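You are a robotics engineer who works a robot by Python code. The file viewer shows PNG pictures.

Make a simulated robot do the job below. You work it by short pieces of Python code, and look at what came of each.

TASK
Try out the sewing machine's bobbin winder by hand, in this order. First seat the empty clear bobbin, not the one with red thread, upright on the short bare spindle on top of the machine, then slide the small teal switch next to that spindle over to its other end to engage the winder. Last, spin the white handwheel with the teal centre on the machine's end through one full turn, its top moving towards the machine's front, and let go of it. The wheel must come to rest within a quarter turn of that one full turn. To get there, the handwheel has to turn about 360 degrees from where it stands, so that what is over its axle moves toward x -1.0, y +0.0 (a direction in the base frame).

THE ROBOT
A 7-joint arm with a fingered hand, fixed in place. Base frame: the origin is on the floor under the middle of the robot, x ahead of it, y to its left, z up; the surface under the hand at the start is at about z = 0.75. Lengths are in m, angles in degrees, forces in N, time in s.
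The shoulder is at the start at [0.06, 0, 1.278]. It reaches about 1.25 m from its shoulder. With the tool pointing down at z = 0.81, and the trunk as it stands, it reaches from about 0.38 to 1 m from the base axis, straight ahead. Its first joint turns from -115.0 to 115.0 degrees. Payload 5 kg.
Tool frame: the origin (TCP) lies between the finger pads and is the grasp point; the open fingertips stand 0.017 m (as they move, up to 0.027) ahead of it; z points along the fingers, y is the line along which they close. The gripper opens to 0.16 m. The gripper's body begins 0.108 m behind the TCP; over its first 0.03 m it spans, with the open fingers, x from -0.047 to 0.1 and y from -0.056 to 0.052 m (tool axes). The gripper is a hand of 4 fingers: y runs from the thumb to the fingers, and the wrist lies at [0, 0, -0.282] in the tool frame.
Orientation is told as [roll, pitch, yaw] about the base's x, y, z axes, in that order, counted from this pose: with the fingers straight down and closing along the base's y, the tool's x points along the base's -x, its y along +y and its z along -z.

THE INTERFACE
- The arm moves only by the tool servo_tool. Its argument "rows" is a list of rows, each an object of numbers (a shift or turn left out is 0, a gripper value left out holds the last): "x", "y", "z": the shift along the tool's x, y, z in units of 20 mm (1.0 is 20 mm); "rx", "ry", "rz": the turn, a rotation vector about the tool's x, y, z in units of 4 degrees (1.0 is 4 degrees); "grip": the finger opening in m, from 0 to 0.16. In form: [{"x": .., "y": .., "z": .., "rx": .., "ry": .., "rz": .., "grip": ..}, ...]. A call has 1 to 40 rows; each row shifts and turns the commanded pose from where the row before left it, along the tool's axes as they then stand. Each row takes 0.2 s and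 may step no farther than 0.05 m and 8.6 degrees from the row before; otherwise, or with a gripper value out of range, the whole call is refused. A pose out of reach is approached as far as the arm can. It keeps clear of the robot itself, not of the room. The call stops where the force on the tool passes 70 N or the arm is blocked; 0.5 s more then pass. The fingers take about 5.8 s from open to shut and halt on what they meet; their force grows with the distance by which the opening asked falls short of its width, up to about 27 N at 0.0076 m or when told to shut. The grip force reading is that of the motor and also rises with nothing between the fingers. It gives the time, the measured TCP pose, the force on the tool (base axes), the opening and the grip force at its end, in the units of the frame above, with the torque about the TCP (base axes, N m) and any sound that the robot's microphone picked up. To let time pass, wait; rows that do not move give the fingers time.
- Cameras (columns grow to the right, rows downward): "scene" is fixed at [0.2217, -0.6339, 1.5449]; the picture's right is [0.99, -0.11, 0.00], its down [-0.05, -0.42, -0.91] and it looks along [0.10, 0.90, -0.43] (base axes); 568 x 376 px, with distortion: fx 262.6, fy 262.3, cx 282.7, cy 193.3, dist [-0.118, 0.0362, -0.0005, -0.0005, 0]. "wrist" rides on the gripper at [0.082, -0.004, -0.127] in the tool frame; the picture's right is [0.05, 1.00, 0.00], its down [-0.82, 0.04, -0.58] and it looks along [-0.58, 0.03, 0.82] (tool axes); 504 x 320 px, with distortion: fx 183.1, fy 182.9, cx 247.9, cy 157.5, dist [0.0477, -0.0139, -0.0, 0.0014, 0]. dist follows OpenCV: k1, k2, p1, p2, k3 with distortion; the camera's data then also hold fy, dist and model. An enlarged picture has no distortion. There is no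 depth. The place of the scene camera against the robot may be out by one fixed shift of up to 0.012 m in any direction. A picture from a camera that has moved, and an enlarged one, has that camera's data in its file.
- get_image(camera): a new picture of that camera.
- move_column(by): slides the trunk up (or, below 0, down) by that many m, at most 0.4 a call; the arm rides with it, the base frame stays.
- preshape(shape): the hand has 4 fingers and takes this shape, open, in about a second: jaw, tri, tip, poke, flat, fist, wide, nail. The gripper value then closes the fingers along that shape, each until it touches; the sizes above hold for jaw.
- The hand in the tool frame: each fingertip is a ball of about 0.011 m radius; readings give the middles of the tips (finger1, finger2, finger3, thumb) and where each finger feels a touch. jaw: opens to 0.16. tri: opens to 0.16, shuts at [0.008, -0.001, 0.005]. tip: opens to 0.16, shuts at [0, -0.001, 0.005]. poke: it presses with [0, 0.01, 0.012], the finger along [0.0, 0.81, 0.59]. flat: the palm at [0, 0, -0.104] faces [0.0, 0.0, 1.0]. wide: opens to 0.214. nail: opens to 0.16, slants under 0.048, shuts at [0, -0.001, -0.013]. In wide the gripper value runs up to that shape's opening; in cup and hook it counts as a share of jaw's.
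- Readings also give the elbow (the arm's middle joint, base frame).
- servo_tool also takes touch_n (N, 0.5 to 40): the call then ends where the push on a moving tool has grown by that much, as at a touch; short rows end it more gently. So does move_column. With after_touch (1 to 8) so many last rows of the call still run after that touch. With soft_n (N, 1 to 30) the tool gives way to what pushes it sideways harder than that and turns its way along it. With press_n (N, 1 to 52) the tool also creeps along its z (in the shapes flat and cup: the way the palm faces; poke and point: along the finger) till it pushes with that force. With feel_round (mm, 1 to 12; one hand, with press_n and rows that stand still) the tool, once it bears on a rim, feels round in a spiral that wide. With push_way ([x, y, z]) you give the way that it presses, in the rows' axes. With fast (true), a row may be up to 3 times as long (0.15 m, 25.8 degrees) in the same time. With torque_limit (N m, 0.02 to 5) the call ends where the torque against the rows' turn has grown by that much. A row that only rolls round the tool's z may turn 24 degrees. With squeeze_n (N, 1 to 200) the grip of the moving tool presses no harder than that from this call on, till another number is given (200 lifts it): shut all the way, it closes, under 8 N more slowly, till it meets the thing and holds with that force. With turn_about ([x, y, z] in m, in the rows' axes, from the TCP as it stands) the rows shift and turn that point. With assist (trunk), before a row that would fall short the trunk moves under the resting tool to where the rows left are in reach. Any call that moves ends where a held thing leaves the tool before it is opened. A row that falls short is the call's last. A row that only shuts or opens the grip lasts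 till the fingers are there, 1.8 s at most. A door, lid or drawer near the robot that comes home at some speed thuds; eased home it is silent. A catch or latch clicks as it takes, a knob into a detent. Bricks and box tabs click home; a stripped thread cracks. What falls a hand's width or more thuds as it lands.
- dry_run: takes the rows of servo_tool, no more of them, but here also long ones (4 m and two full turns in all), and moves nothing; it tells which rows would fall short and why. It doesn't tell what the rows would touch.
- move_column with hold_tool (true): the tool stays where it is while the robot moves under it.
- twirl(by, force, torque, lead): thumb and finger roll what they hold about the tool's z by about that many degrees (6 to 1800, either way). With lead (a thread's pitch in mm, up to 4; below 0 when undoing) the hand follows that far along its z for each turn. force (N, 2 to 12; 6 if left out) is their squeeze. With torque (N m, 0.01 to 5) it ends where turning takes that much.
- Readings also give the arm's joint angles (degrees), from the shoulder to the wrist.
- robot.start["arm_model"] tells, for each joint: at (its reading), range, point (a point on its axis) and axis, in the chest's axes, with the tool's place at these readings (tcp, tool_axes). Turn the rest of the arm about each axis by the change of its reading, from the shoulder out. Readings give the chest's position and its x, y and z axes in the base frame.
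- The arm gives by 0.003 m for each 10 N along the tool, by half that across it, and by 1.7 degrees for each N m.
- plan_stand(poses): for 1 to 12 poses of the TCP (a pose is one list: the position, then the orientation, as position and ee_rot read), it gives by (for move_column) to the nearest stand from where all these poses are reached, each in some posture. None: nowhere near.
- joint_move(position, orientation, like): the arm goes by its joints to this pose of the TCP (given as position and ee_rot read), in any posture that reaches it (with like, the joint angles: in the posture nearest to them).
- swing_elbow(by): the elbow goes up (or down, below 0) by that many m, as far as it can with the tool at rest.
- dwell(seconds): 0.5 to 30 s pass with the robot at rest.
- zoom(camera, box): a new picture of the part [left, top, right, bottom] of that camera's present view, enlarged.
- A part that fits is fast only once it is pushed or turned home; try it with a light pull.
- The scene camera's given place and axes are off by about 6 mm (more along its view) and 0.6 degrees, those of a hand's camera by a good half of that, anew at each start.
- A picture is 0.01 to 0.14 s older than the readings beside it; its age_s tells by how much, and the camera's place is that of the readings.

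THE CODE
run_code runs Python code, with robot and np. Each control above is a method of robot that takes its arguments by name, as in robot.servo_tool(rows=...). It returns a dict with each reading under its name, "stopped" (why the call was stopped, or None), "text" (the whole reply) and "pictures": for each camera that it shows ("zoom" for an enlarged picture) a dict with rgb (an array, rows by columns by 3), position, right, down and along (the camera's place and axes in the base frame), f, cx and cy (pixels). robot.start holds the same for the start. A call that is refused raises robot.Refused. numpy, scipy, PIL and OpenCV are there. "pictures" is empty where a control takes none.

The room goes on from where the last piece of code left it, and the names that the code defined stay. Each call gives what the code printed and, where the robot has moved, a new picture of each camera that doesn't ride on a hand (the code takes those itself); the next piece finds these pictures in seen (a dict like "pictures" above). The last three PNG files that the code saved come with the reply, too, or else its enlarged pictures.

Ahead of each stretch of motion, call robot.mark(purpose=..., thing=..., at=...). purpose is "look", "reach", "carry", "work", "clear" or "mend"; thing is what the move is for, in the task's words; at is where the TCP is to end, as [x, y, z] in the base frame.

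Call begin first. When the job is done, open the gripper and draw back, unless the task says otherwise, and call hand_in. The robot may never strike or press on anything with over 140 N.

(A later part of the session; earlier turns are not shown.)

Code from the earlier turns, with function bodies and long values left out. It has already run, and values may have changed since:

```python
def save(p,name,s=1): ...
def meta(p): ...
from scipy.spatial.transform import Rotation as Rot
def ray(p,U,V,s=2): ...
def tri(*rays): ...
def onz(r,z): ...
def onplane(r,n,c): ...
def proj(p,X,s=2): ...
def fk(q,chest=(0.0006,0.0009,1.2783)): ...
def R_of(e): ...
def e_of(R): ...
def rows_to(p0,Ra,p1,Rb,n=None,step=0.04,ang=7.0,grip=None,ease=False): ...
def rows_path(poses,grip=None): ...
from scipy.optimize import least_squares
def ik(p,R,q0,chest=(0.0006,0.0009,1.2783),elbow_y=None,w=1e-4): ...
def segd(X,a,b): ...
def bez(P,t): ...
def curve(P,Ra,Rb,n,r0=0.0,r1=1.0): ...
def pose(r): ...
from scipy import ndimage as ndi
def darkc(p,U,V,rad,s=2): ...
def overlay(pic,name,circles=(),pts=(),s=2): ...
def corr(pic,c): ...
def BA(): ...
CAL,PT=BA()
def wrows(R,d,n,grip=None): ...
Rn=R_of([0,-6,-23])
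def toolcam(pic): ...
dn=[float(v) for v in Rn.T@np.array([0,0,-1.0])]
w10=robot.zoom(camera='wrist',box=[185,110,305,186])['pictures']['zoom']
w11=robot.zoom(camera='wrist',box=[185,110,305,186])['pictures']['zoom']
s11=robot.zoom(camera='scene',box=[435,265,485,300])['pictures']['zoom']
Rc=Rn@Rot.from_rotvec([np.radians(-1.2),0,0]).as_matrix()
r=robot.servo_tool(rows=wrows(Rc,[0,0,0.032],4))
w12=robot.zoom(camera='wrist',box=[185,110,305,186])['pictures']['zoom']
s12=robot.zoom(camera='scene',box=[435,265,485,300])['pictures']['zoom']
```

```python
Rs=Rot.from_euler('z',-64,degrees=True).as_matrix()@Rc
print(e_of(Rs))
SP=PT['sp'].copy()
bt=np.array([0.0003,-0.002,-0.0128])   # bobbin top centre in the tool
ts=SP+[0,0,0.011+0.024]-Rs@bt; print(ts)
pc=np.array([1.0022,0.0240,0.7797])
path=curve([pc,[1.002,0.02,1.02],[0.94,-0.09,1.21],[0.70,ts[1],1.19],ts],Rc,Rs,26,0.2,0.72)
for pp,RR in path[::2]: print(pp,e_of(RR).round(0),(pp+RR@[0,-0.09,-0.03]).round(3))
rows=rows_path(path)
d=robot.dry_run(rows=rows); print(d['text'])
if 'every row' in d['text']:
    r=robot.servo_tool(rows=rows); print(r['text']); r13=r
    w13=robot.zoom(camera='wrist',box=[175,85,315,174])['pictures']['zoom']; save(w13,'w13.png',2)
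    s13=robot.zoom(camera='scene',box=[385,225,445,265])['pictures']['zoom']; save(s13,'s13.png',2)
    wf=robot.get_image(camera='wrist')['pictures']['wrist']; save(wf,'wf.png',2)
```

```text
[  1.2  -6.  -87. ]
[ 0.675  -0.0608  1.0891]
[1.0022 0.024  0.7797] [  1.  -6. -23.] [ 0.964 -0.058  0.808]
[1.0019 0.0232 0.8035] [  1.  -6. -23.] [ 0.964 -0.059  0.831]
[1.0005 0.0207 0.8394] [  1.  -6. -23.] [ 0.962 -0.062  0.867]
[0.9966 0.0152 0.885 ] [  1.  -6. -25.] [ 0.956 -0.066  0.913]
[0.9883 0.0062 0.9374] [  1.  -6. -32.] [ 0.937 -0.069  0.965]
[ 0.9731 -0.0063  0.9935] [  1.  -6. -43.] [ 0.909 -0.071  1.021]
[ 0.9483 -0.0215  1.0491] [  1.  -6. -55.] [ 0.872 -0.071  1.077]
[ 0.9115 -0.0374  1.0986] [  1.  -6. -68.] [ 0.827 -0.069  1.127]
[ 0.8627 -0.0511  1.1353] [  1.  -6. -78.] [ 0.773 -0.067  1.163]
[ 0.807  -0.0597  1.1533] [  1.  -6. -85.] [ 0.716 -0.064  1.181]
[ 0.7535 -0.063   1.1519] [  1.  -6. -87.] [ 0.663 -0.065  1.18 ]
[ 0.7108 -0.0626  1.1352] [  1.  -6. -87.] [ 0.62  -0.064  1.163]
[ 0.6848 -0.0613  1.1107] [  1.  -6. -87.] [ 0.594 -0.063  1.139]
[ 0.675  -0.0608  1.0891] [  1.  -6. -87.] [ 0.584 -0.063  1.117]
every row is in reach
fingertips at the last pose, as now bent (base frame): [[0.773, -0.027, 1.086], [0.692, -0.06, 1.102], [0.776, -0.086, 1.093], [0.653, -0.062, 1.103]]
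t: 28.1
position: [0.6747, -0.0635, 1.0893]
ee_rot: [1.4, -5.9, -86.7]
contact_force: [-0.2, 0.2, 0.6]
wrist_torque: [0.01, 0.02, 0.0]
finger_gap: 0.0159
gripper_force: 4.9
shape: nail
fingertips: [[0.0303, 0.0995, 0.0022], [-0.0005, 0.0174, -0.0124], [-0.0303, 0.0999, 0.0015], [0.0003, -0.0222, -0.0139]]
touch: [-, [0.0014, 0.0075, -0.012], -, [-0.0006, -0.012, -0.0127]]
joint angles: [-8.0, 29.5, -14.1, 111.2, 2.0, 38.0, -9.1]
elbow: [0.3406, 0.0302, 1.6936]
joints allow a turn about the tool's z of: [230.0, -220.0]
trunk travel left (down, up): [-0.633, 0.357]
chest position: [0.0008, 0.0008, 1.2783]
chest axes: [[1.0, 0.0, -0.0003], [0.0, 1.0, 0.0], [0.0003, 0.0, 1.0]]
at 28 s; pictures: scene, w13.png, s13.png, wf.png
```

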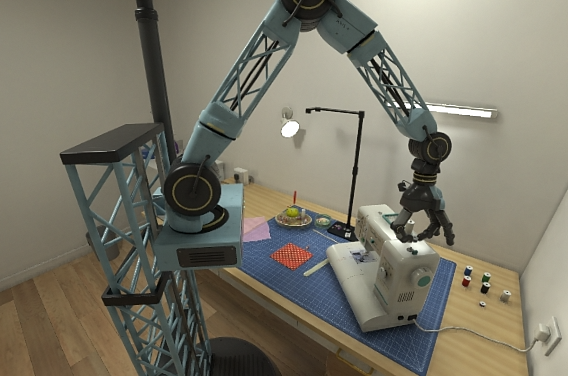

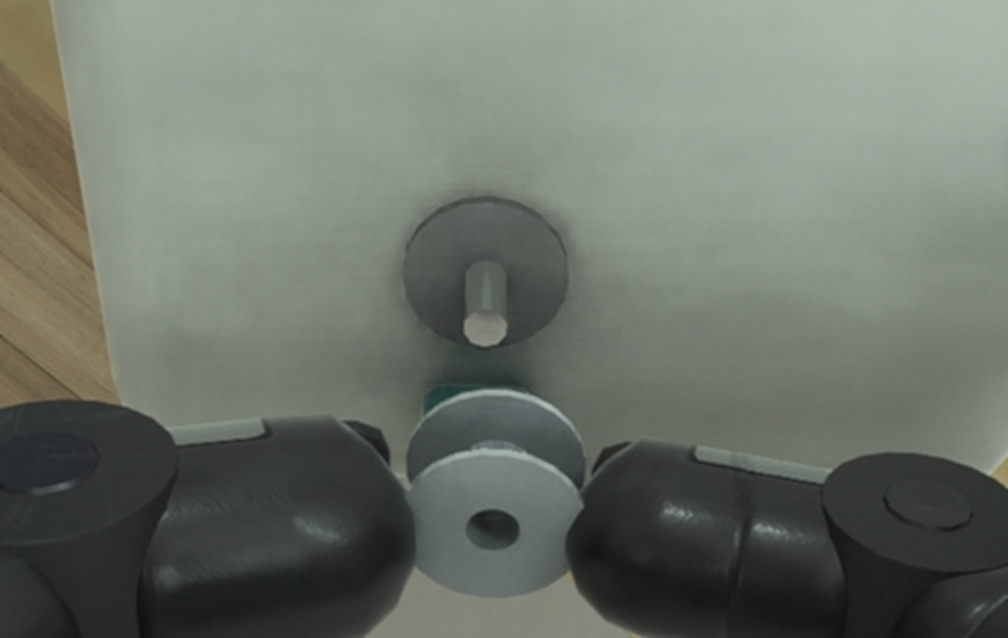

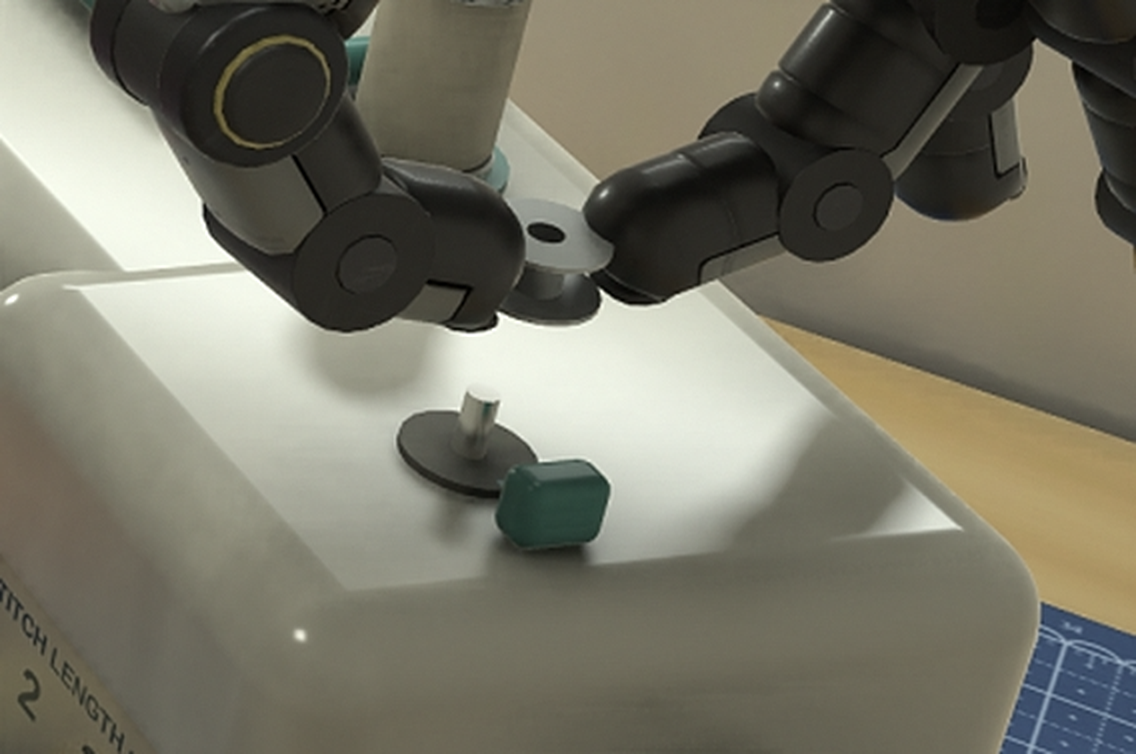

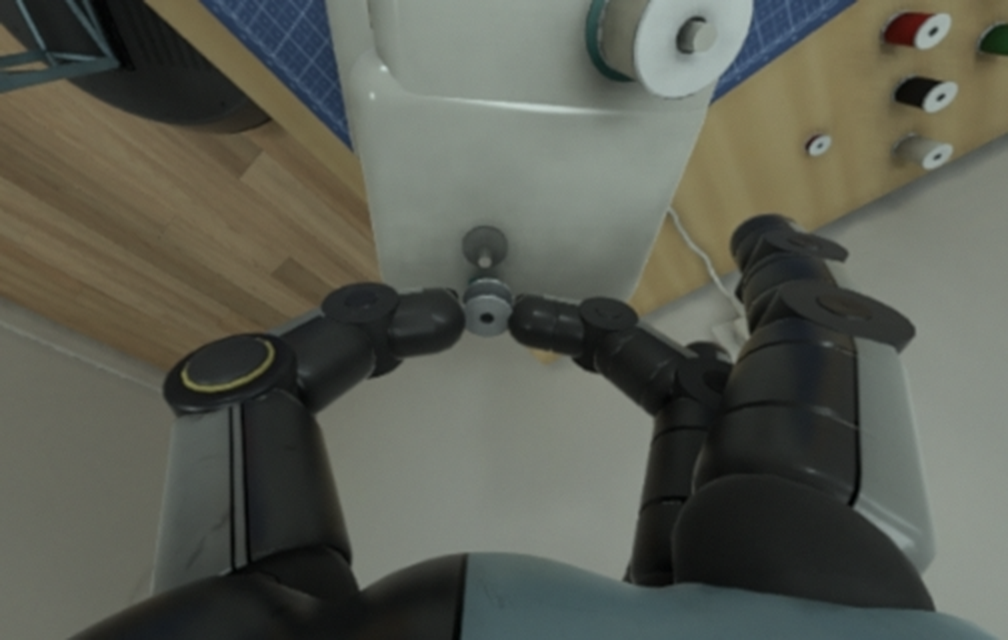

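```python
wA=robot.zoom(camera='wrist',box=[192,108,296,174])['pictures']['zoom']
sA=robot.zoom(camera='scene',box=[396,234,426,254])['pictures']['zoom']
print(meta(wA),meta(sA))
cw=corr(wA,CAL['w']); cs=corr(sA,CAL['s'])
c13=corr(w13,CAL['w']); cs13=corr(s13,CAL['s'])
Bt,e=tri(ray(c13,*darkc(w13,492,529,45)),ray(cs13,*darkc(s13,546,233,24))); print('bobbin top',Bt,e)
St,e=tri(ray(c13,485.5,328),ray(cs13,483,392)); print('spindle top',St,e)
Dc,e=tri(ray(c13,486,277),ray(cs13,469,450)); print('disc',Dc,e)
circ=[(Bt,[0,0,1],0.01025),(Bt,[0,0,1],0.0029),(Bt-[0,0,0.011],[0,0,1],0.01025),(St,[0,0,1],0.0027),(St-[0,0,0.012],[0,0,1],0.011)]
overlay(cw,'a.png',circ,[Bt,St],s=3); overlay(cs,'b.png',circ,[Bt,St],s=3)
```

```text
{'position': array([0.6616, 0.0323, 1.2072]), 'right': array([0.9936, 0.1116, 0.0167]), 'down': array([ 0.0731, -0.7495,  0.658 ]), 'along': array([ 0.0859, -0.6525, -0.7528]), 'f': 886.2, 'cx': 270.9, 'cy': 238.8, 'age_s': 0.047} {'position': array([ 0.2217, -0.6339,  1.5449]), 'right': array([ 0.9941, -0.1084,  0.    ]), 'down': array([-0.0461, -0.423 , -0.905 ]), 'along': array([ 0.0981,  0.8996, -0.4255]), 'f': 3686.6, 'cx': -1580.3, 'cy': -550.2, 'age_s': 0.02}
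bobbin top [ 0.672  -0.0612  1.1008] [0.0022, 0.0022]
spindle top [ 0.6707 -0.0583  1.0662] [0.0023, 0.0023]
disc [ 0.6708 -0.0583  1.054 ] [0.0024, 0.0024]
at 28 s; pictures: a.png, b.png
```

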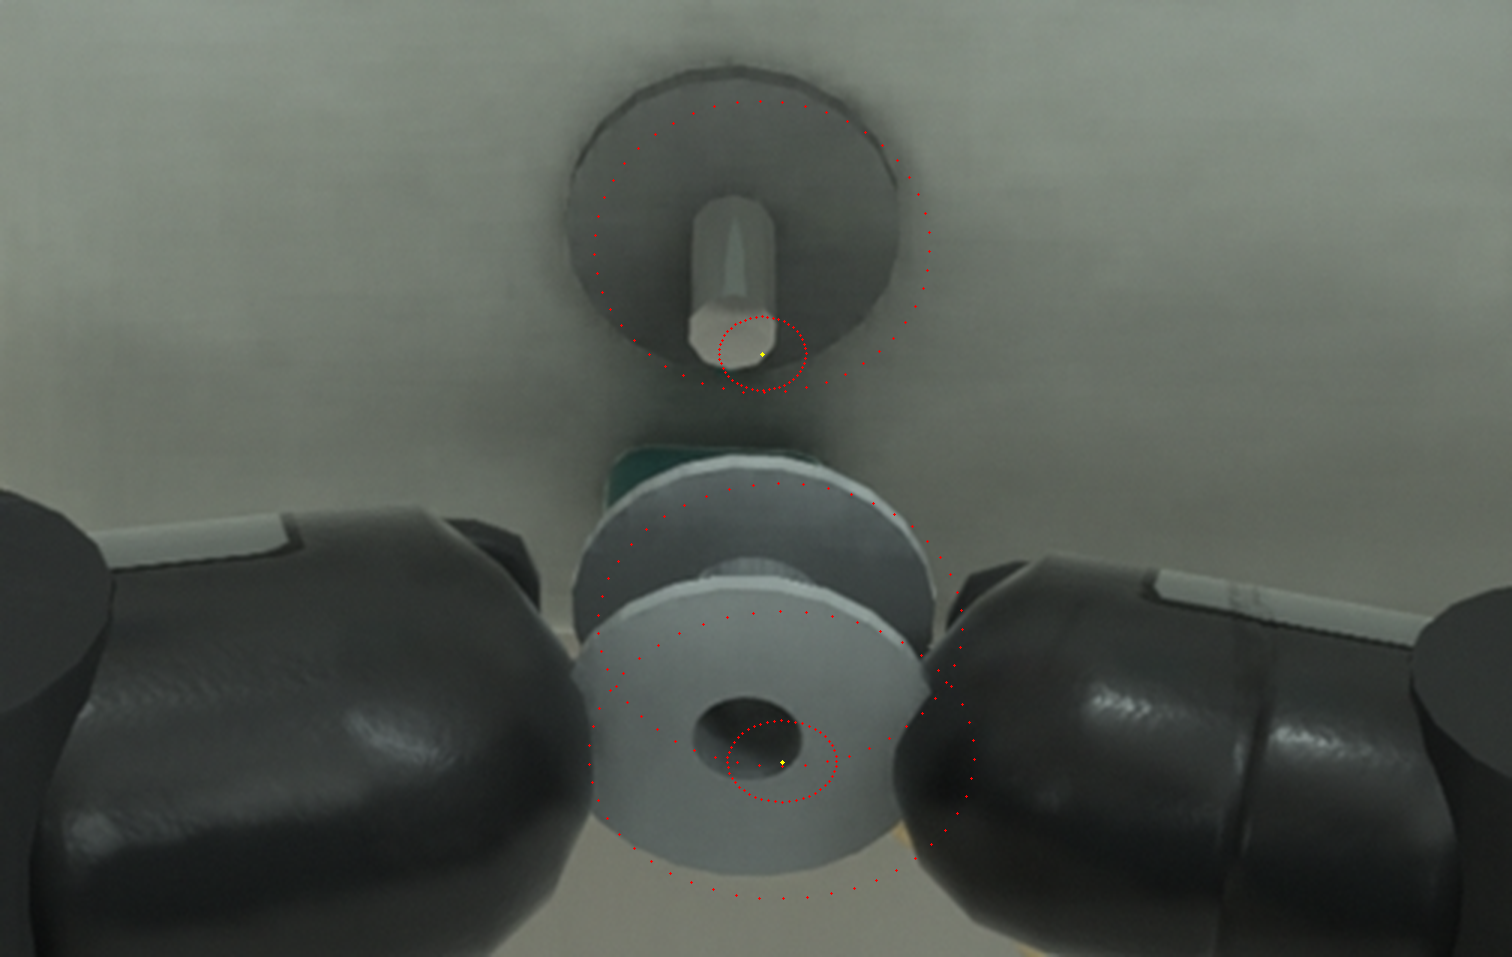

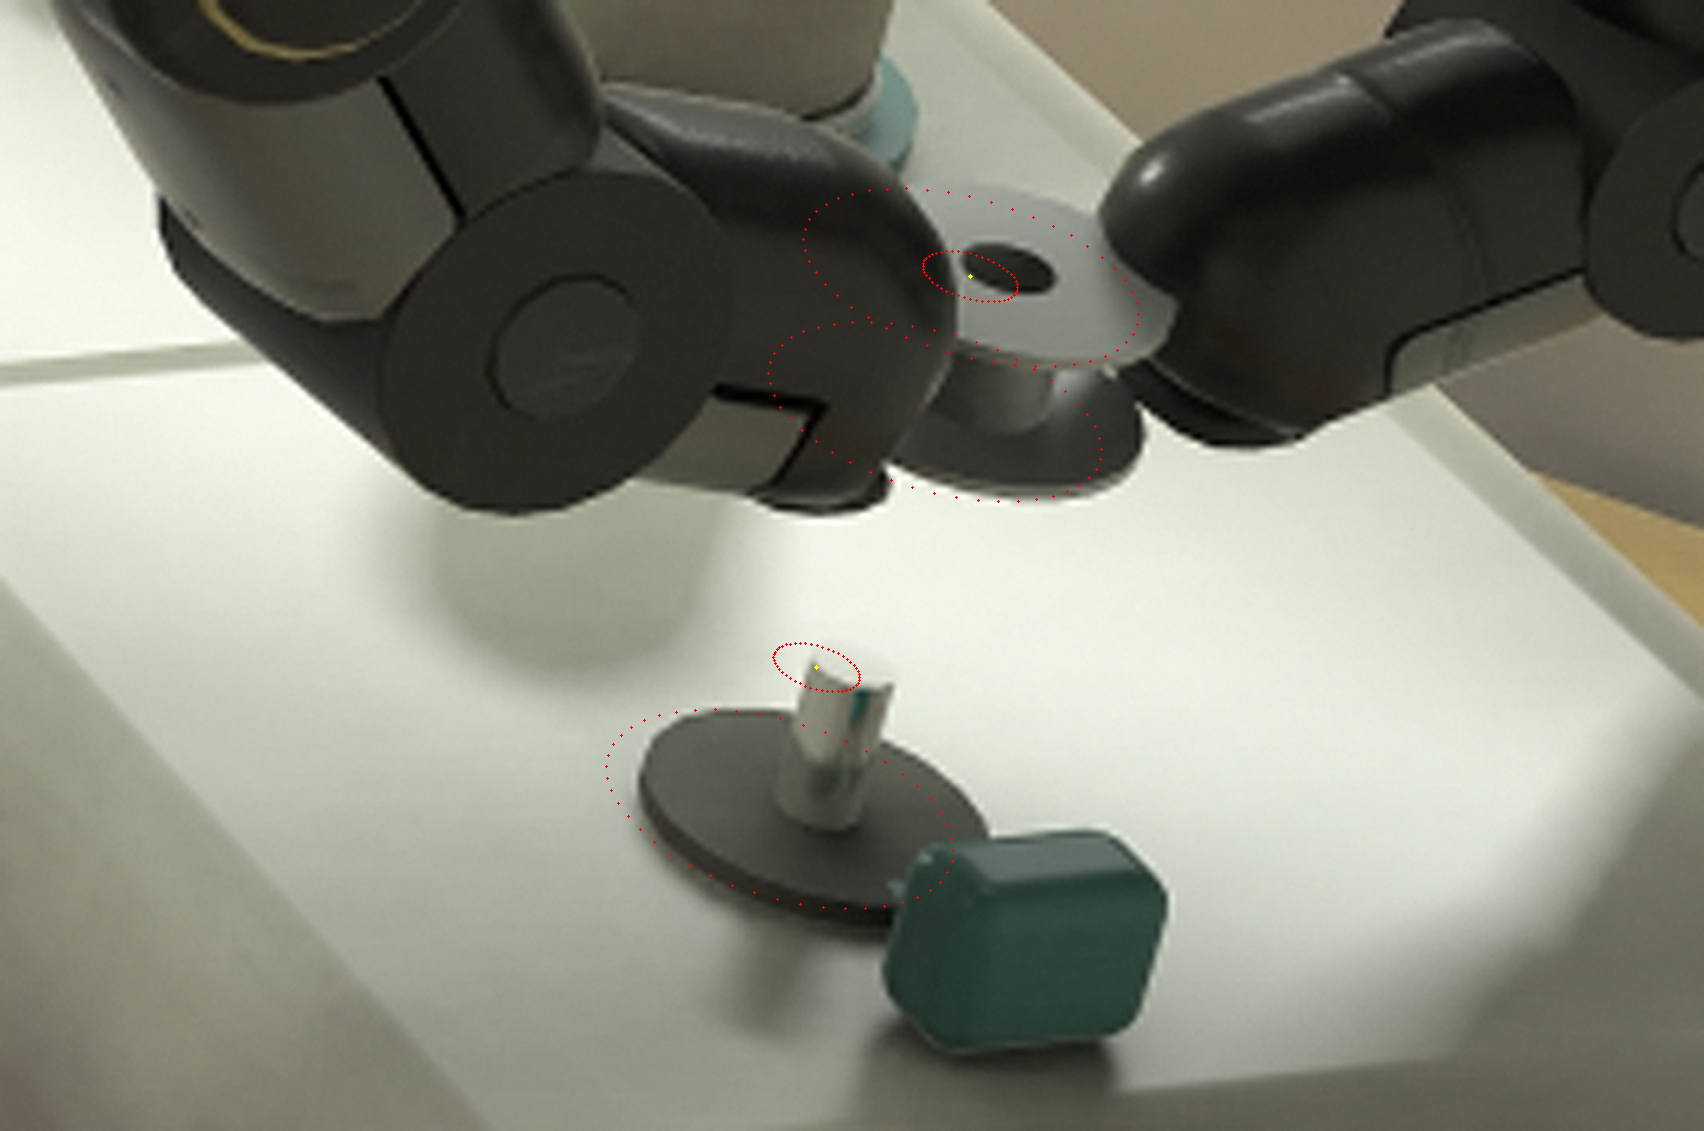

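```python
def shifted(c,d):
    q=dict(c); q['position']=c['position']+np.array(d); return q
def cpts(c,n,rad,ts):
    n=np.array(n,float)/np.linalg.norm(n); a=np.array([1.,0,0]); a=a-n*(a@n); a/=np.linalg.norm(a); b=np.cross(n,a)
    return np.array([c+rad*(a*np.cos(t)+b*np.sin(t)) for t in np.radians(ts)])
def edge(pic,uv,nrm,w):
    g=ndi.gaussian_filter(pic['rgb'].astype(float).mean(2)**1.0,0.8); out=[]
    ss=np.arange(-w,w+.01,0.1)
    for q,n in zip(uv,nrm):
        t=np.array([-n[1],n[0]]); pr=0
        for k in(-1.5,0,1.5): pr=pr+ndi.map_coordinates(g,[q[1]+ss*n[1]+k*t[1],q[0]+ss*n[0]+k*t[0]],order=3,prefilter=False)/3
        d=np.abs(np.gradient(pr))*10; i=d.argmax(); out.append((q+ss[i]*n,d[i] if 0<i<len(ss)-1 else 0))
    return np.array([o[0] for o in out]),np.array([o[1] for o in out])
def model(x):
    b=x[:3]; n=np.array([x[3],x[4],1.]); n/=np.linalg.norm(n); s=x[5:8]; up=np.array([0,0,1.])
    return {'hole':(b,n,x[11]),'top':(b,n,x[12]),'bot':(b-n*x[15],n,x[12]),'sp':(s,up,x[13]),'disc':(s-up*x[16],up,x[14]),'discb':(s-up*(x[16]+x[17]),up,x[14])}
def fitbob(cw,cs,x0,arcs,iters=(3,2,1.5)):
    x=x0.copy()
    for w in iters:
        data=[]; M=model(x)
        for cam,name,ts in arcs:
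            c=shifted(cw,x[8:11]) if cam=='w' else cs
            uv=np.array([proj(c,X,1) for X in cpts(*M[name],ts)]); uv2=np.array([proj(c,X,1) for X in cpts(*M[name],ts+1)])
            t=uv2-uv; t/=np.linalg.norm(t,axis=1)[:,None]; nr=np.c_[t[:,1],-t[:,0]]
            e,st=edge(c,uv,nr,w); data.append((cam,name,ts,e,nr,(st>1.5)*1.0))
        def f(x):
            M=model(x); r=[]
            for cam,name,ts,e,nr,wt in data:
                c=shifted(cw,x[8:11]) if cam=='w' else cs
                uv=np.array([proj(c,X,1) for X in cpts(*M[name],ts)]); r+=list(((uv-e)*nr).sum(1)*wt/0.4)
            r+=list((x[8:11])/0.003)+list((x[11:]-x0[11:])/0.0003)
            return np.array(r)
        s=least_squares(f,x,loss='soft_l1',x_scale=1e-3); x=s.x
    sd=np.sqrt(np.diag(np.linalg.inv(s.jac.T@s.jac)))
    return x,np.sqrt(np.mean(s.fun**2))*0.4
o,d=ray(c13,485.5,328); S0=onz(ray(cs13,483,392),1.0665); sh=(S0-o)-d*((S0-o)@d)
x0=np.r_[Bt-St+S0,0,0,S0,sh,0.0029,0.01025,0.0027,0.011,0.011,0.012,0.0016]
A=np.arange
arcs=[('w','hole',A(0,360,15.)),('w','top',A(220,320,8.)),('w','bot',A(15,170,8.)),('w','sp',A(180,365,15.)),('w','disc',np.r_[A(190,245,8.),A(300,355,8.)]),('w','discb',A(30,150,8.)),
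      ('s','hole',A(0,360,15.)),('s','top',np.r_[A(250,320,10.),A(50,110,10.)]),('s','bot',A(200,320,8.)),('s','disc',np.r_[A(-20,30,8.),A(75,135,8.)]),('s','discb',A(150,250,8.))]
x,rms=fitbob(cw,cs,x0,arcs); M=model(x)
print(x,rms); print('bottom - spindle',M['bot'][0]-x[5:8],'top',x[:3]-x[5:8],'tilt',np.degrees(x[3:5]))
overlay(shifted(cw,x[8:11]),'a.png',M.values(),s=3); overlay(cs,'b.png',M.values(),s=3); xA=x
```

```text
[ 0.6742 -0.0618  1.1016 -0.0226 -0.0039  0.6729 -0.0589  1.0668  0.0042
 -0.0017  0.0011  0.0029  0.0101  0.0027  0.011   0.0116  0.0121  0.0018] 0.2256415435016375
bottom - spindle [ 0.0016 -0.0028  0.0232] top [ 0.0013 -0.0028  0.0348] tilt [-1.2946 -0.2212]
at 28 s; pictures: a.png, b.png
```

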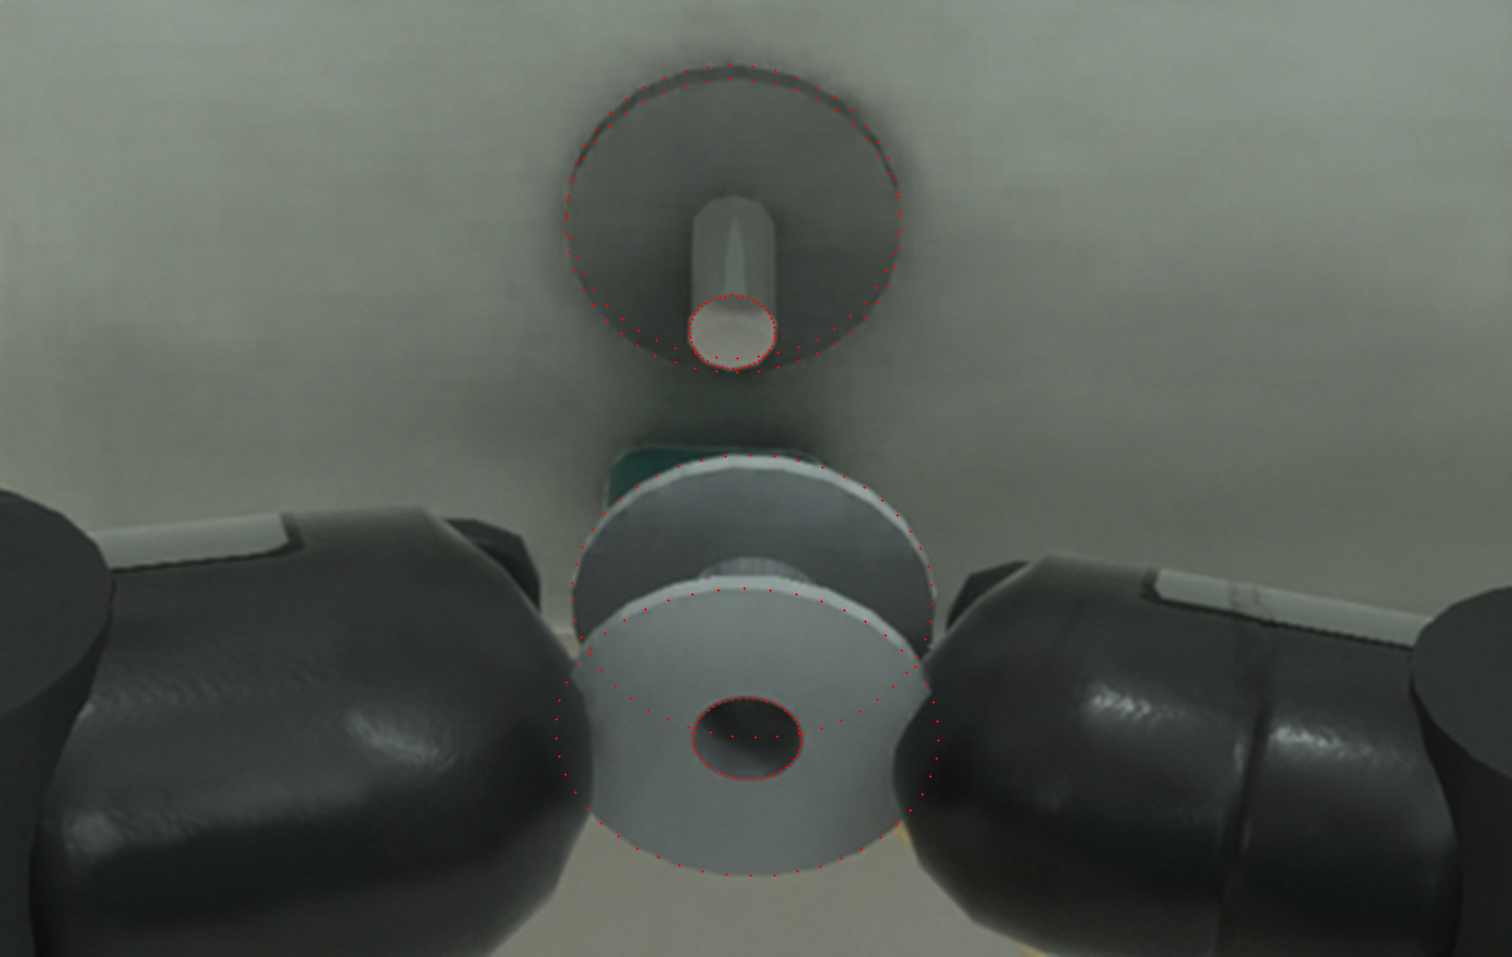

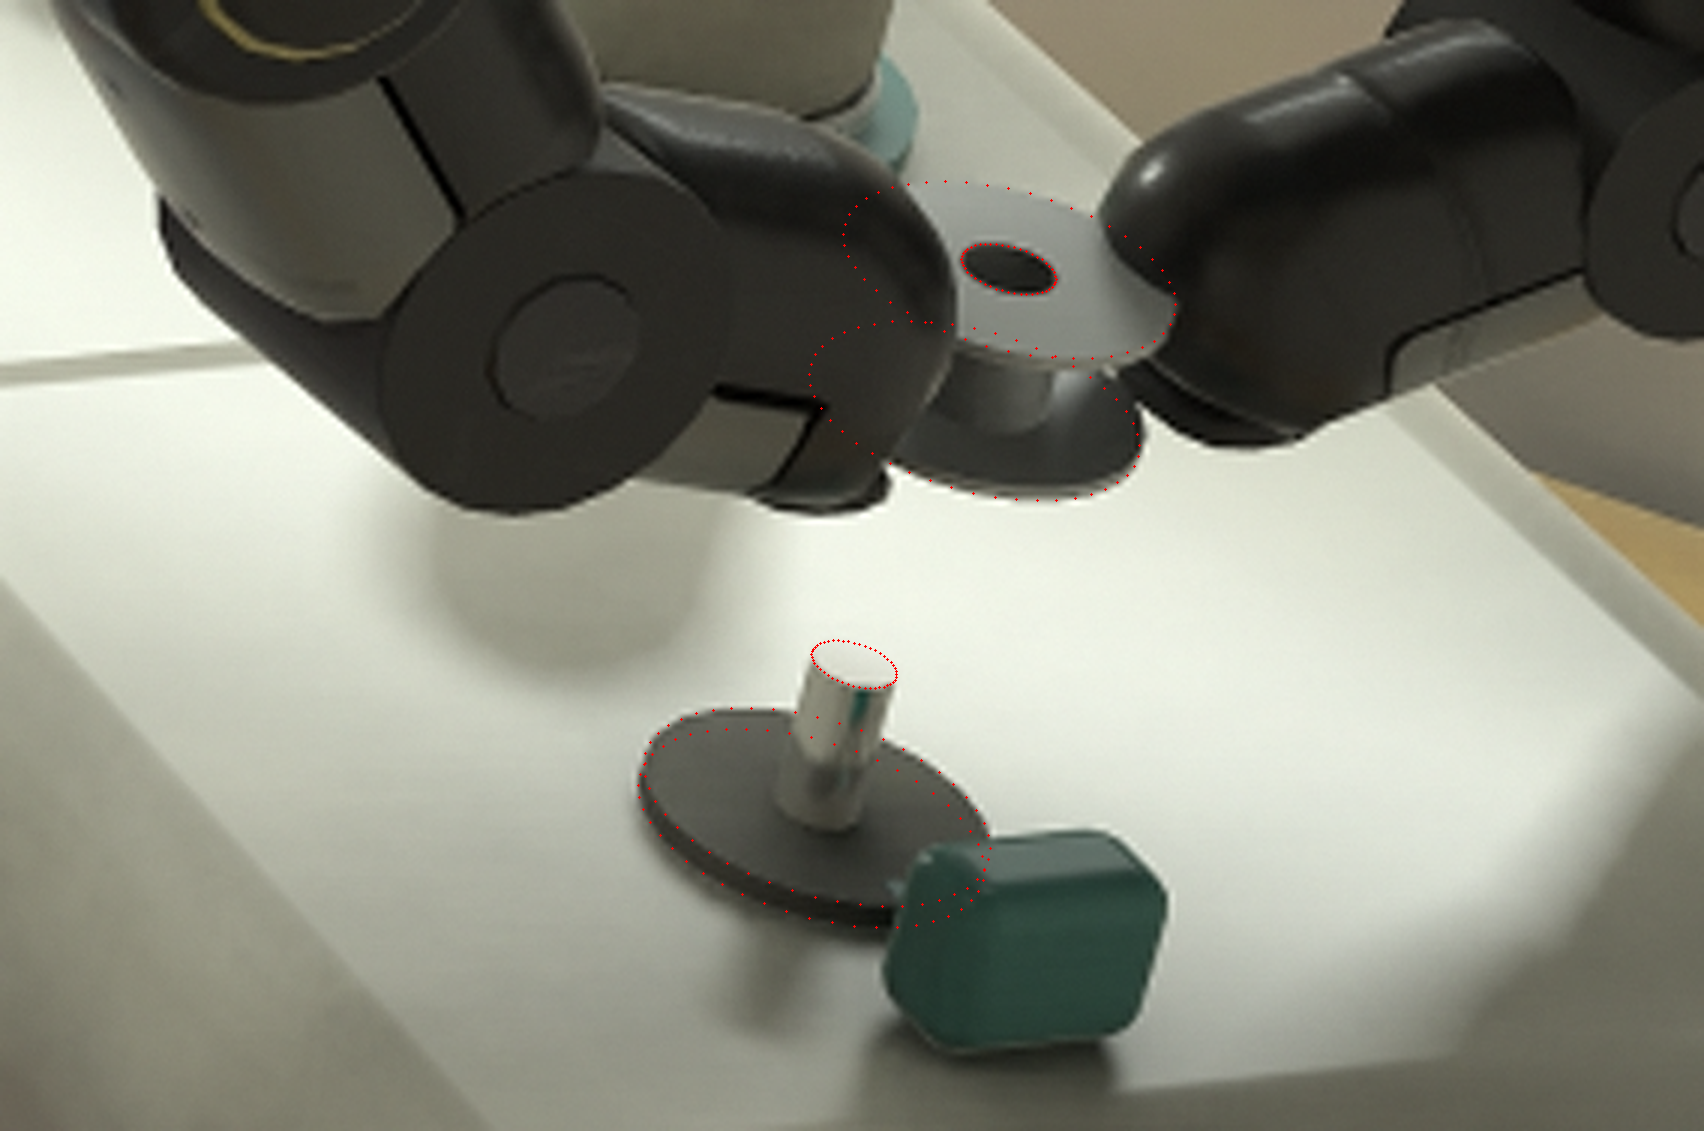

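```python
Rs2=Rot.from_euler('y',1.1,degrees=True).as_matrix()@Rs
z0=np.zeros(3); dd=np.array([-0.0016,0.0028,-0.0207])
path=curve([z0,dd*[1,1,0.4],dd],Rs,Rs2,4,0,0.7)
r=robot.servo_tool(rows=rows_path(path)); print(r['text']); r14=r
def look(xprev,dd,arcs,cwprev):
    wA=robot.zoom(camera='wrist',box=[202,122,286,176])['pictures']['zoom']
    sA=robot.zoom(camera='scene',box=[396,234,426,254])['pictures']['zoom']
    cw=corr(wA,CAL['w']); cs=corr(sA,CAL['s'])
    x0=xprev.copy(); x0[:3]+=dd
    uv=darkc(sA,*proj(cs,x0[:3]),45); o,d=ray(cs,*uv); x0[:3]=o+d*((x0[:3]-o)@d)
    Bp=np.array([cwprev['right'],cwprev['down'],cwprev['along']]); Bn=np.array([cw['right'],cw['down'],cw['along']])
    rel=Bp@(xprev[:3]-cwprev['position']-xprev[8:11]); x0[8:11]=x0[:3]-Bn.T@rel-cw['position']
    x,rms=fitbob(cw,cs,x0,arcs,(5,3,2,1.5)); M=model(x)
    print(x,rms); print('bottom - spindle (mm)',1000*(M['bot'][0]-x[5:8]),'top',1000*(x[:3]-x[5:8]),'tilt',np.degrees(x[3:5]))
    overlay(shifted(cw,x[8:11]),'a.png',M.values(),s=3); overlay(cs,'b.png',M.values(),s=3)
    return x,cw,cs
arcs2=[('w','hole',A(0,360,15.)),('w','top',A(220,320,8.)),('w','bot',A(15,170,8.)),('w','discb',A(20,160,6.)),
      ('s','hole',A(0,360,15.)),('s','top',np.r_[A(250,320,10.),A(50,110,10.)]),('s','bot',A(200,320,8.)),('s','disc',np.r_[A(-20,20,8.)]),('s','discb',A(170,250,6.))]
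xB,cwB,csB=look(xA,dd,arcs2,cw)
```

```text
t: 29.2
position: [0.6739, -0.0591, 1.0683]
ee_rot: [0.1, -6.0, -86.6]
contact_force: [0.8, 0.2, -0.7]
wrist_torque: [0.0, 0.01, -0.01]
finger_gap: 0.0159
gripper_force: 5.0
shape: nail
fingertips: [[0.0303, 0.0995, 0.0022], [-0.0005, 0.0174, -0.0124], [-0.0303, 0.0999, 0.0015], [0.0003, -0.0222, -0.0139]]
touch: [-, [0.0014, 0.0084, -0.011], -, [-0.0003, -0.0123, -0.0132]]
joint angles: [-8.2, 31.5, -13.8, 111.0, 2.1, 37.5, -8.7]
elbow: [0.3547, 0.0338, 1.6835]
joints allow a turn about the tool's z of: [230.0, -220.0]
trunk travel left (down, up): [-0.633, 0.357]
chest position: [0.0006, 0.001, 1.2783]
chest axes: [[1.0, 0.0, -0.0001], [0.0, 1.0, -0.0002], [0.0001, 0.0002, 1.0]]
[ 0.6725 -0.0577  1.0811 -0.0054  0.0002  0.6728 -0.0599  1.0667  0.0045
 -0.0012  0.0014  0.0029  0.0102  0.0027  0.011   0.0115  0.0121  0.003 ] 0.32924079840462595
bottom - spindle (mm) [-0.1952  2.1391  2.9023] top [-0.2578  2.1413 14.4193] tilt [-0.3114  0.0108]
at 29 s; pictures: scene, a.png, b.png
```

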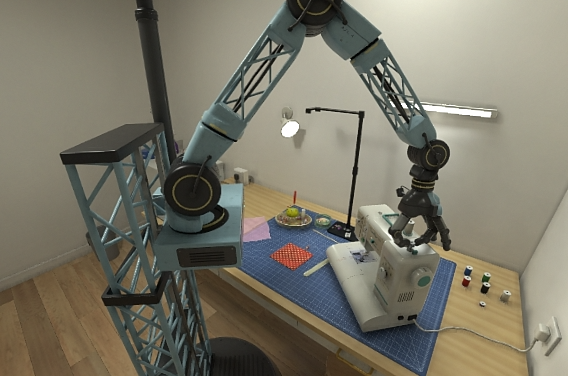

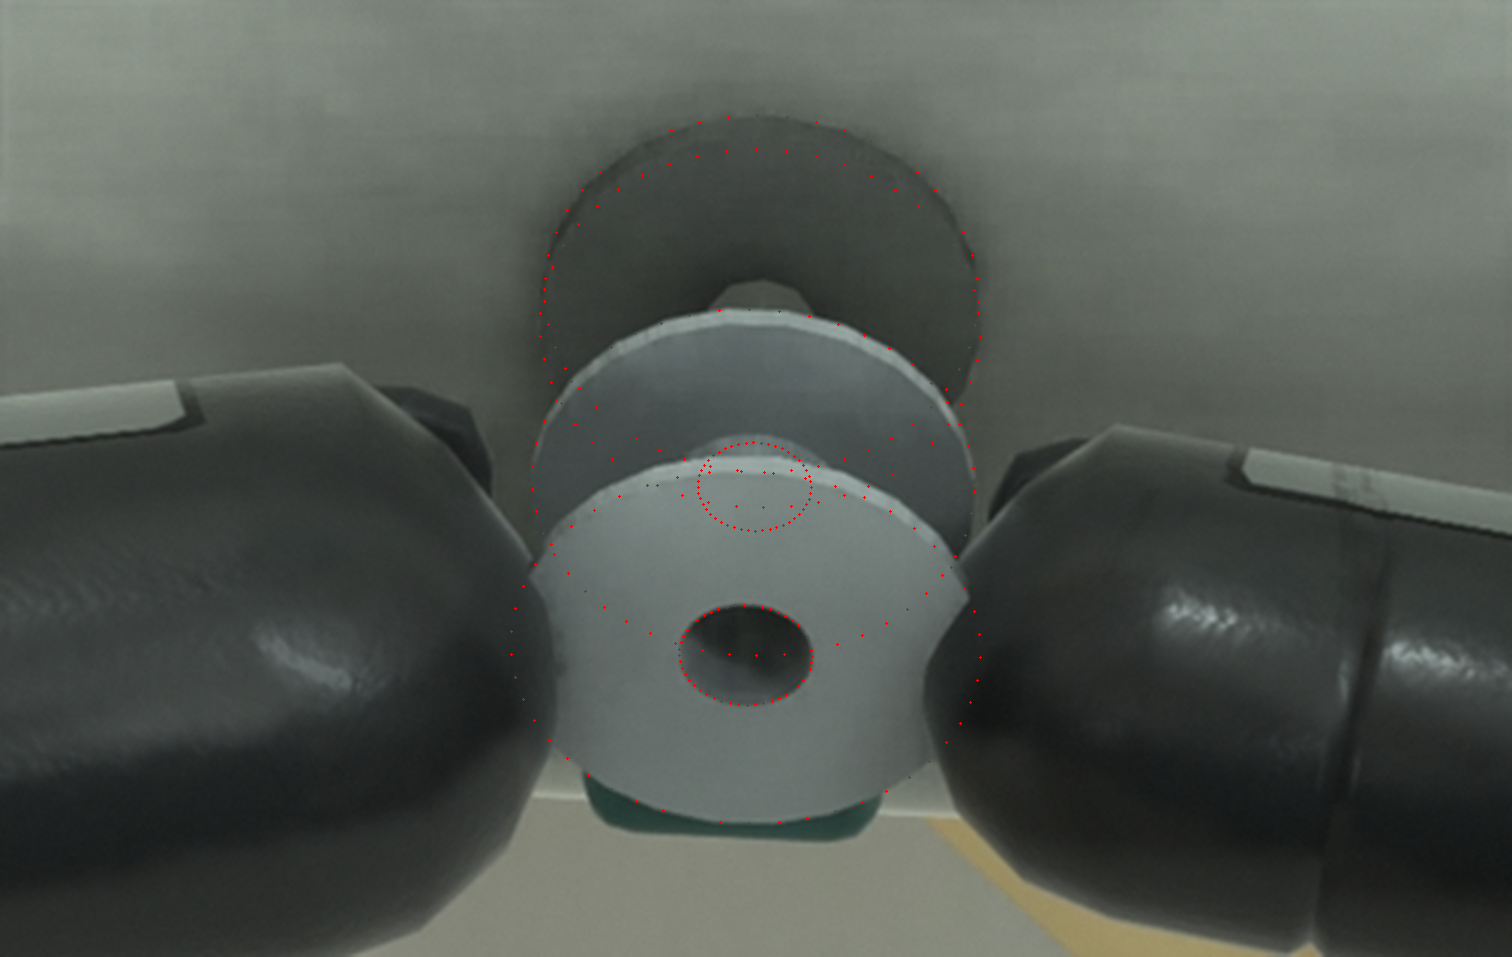

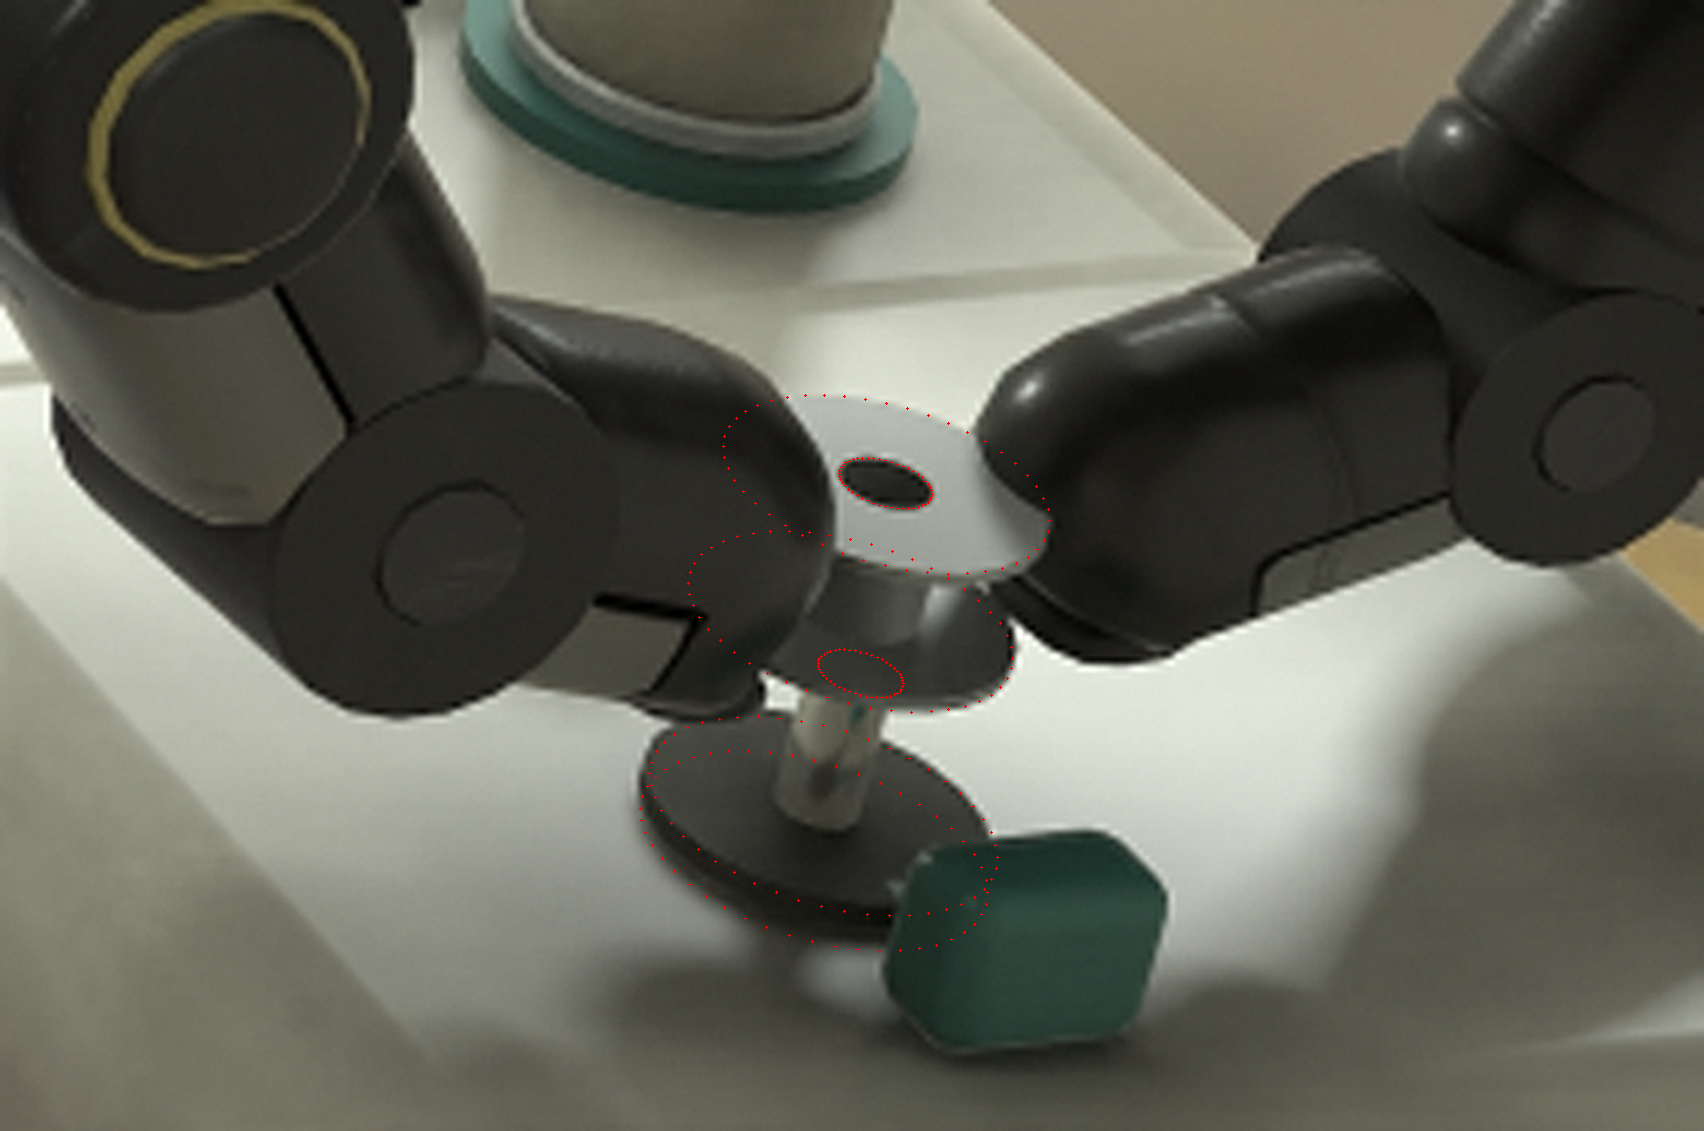

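```python
_model=model
def model(x):
    M=_model(x); M['spb']=(M['disc'][0],M['disc'][1],x[13]); return M
def fitbob(cw,cs,x0,arcs,iters=(3,2,1.5)):
    x=x0.copy(); x[5:8]=xA[5:8]; x[11:]=xA[11:]; free=[0,1,2,3,4,8,9,10]
    for w in iters:
        data=[]; M=model(x)
        for cam,name,ts in arcs:
            c=shifted(cw,x[8:11]) if cam=='w' else cs
            uv=np.array([proj(c,X,1) for X in cpts(*M[name],ts)]); uv2=np.array([proj(c,X,1) for X in cpts(*M[name],ts+1)])
            t=uv2-uv; t/=np.linalg.norm(t,axis=1)[:,None]; nr=np.c_[t[:,1],-t[:,0]]
            e,st=edge(c,uv,nr,w); data.append((cam,name,ts,e,nr,(st>1.5)*1.0))
        def f(v):
            y=x.copy(); y[free]=v; M=model(y); r=[]
            for cam,name,ts,e,nr,wt in data:
                c=shifted(cw,y[8:11]) if cam=='w' else cs
                uv=np.array([proj(c,X,1) for X in cpts(*M[name],ts)]); r+=list(((uv-e)*nr).sum(1)*wt/0.4)
            return np.array(r)
        s=least_squares(f,x[free],loss='soft_l1',x_scale=1e-3); x[free]=s.x
    return x,np.sqrt(np.mean(s.fun**2))*0.4
arcs2=[('w','hole',A(0,360,15.)),('w','top',A(220,320,8.)),('w','bot',A(15,170,8.)),('w','discb',A(30,150,6.)),('w','spb',A(50,135,10.)),
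      ('s','hole',A(0,360,15.)),('s','top',np.r_[A(250,320,10.),A(50,110,10.)]),('s','bot',A(200,320,8.))]
xB,rms=fitbob(cwB,csB,xB,arcs2,(5,3,2,1.5)); M=model(xB)
print(xB,rms); print('bottom - spindle (mm)',1000*(M['bot'][0]-xB[5:8]),'tilt',np.degrees(xB[3:5]))
for c,x in ((cw,xA),(cwB,xB)): print(1000*np.array([c['right'],c['down'],c['along']])@(x[:3]-c['position']-x[8:11]))
overlay(shifted(cwB,xB[8:11]),'a.png',M.values(),s=3)
zz=robot.zoom(camera='scene',box=[400,215,480,268])['pictures']['zoom']; save(zz,'b.png',2)
save(robot.get_image(camera='wrist')['pictures']['wrist'],'c.png',2)
```

```text
[ 0.6727 -0.0576  1.081  -0.0063  0.0012  0.6729 -0.0589  1.0668  0.0046
 -0.0013  0.001   0.0029  0.0101  0.0027  0.011   0.0116  0.0121  0.0018] 0.1828532258814778
bottom - spindle (mm) [-0.1257  1.3319  2.6828] tilt [-0.3598  0.0713]
[ -3.5345   1.1303 140.719 ]
[ -3.4998   1.1432 140.4405]
at 29 s; pictures: a.png, b.png, c.png
```

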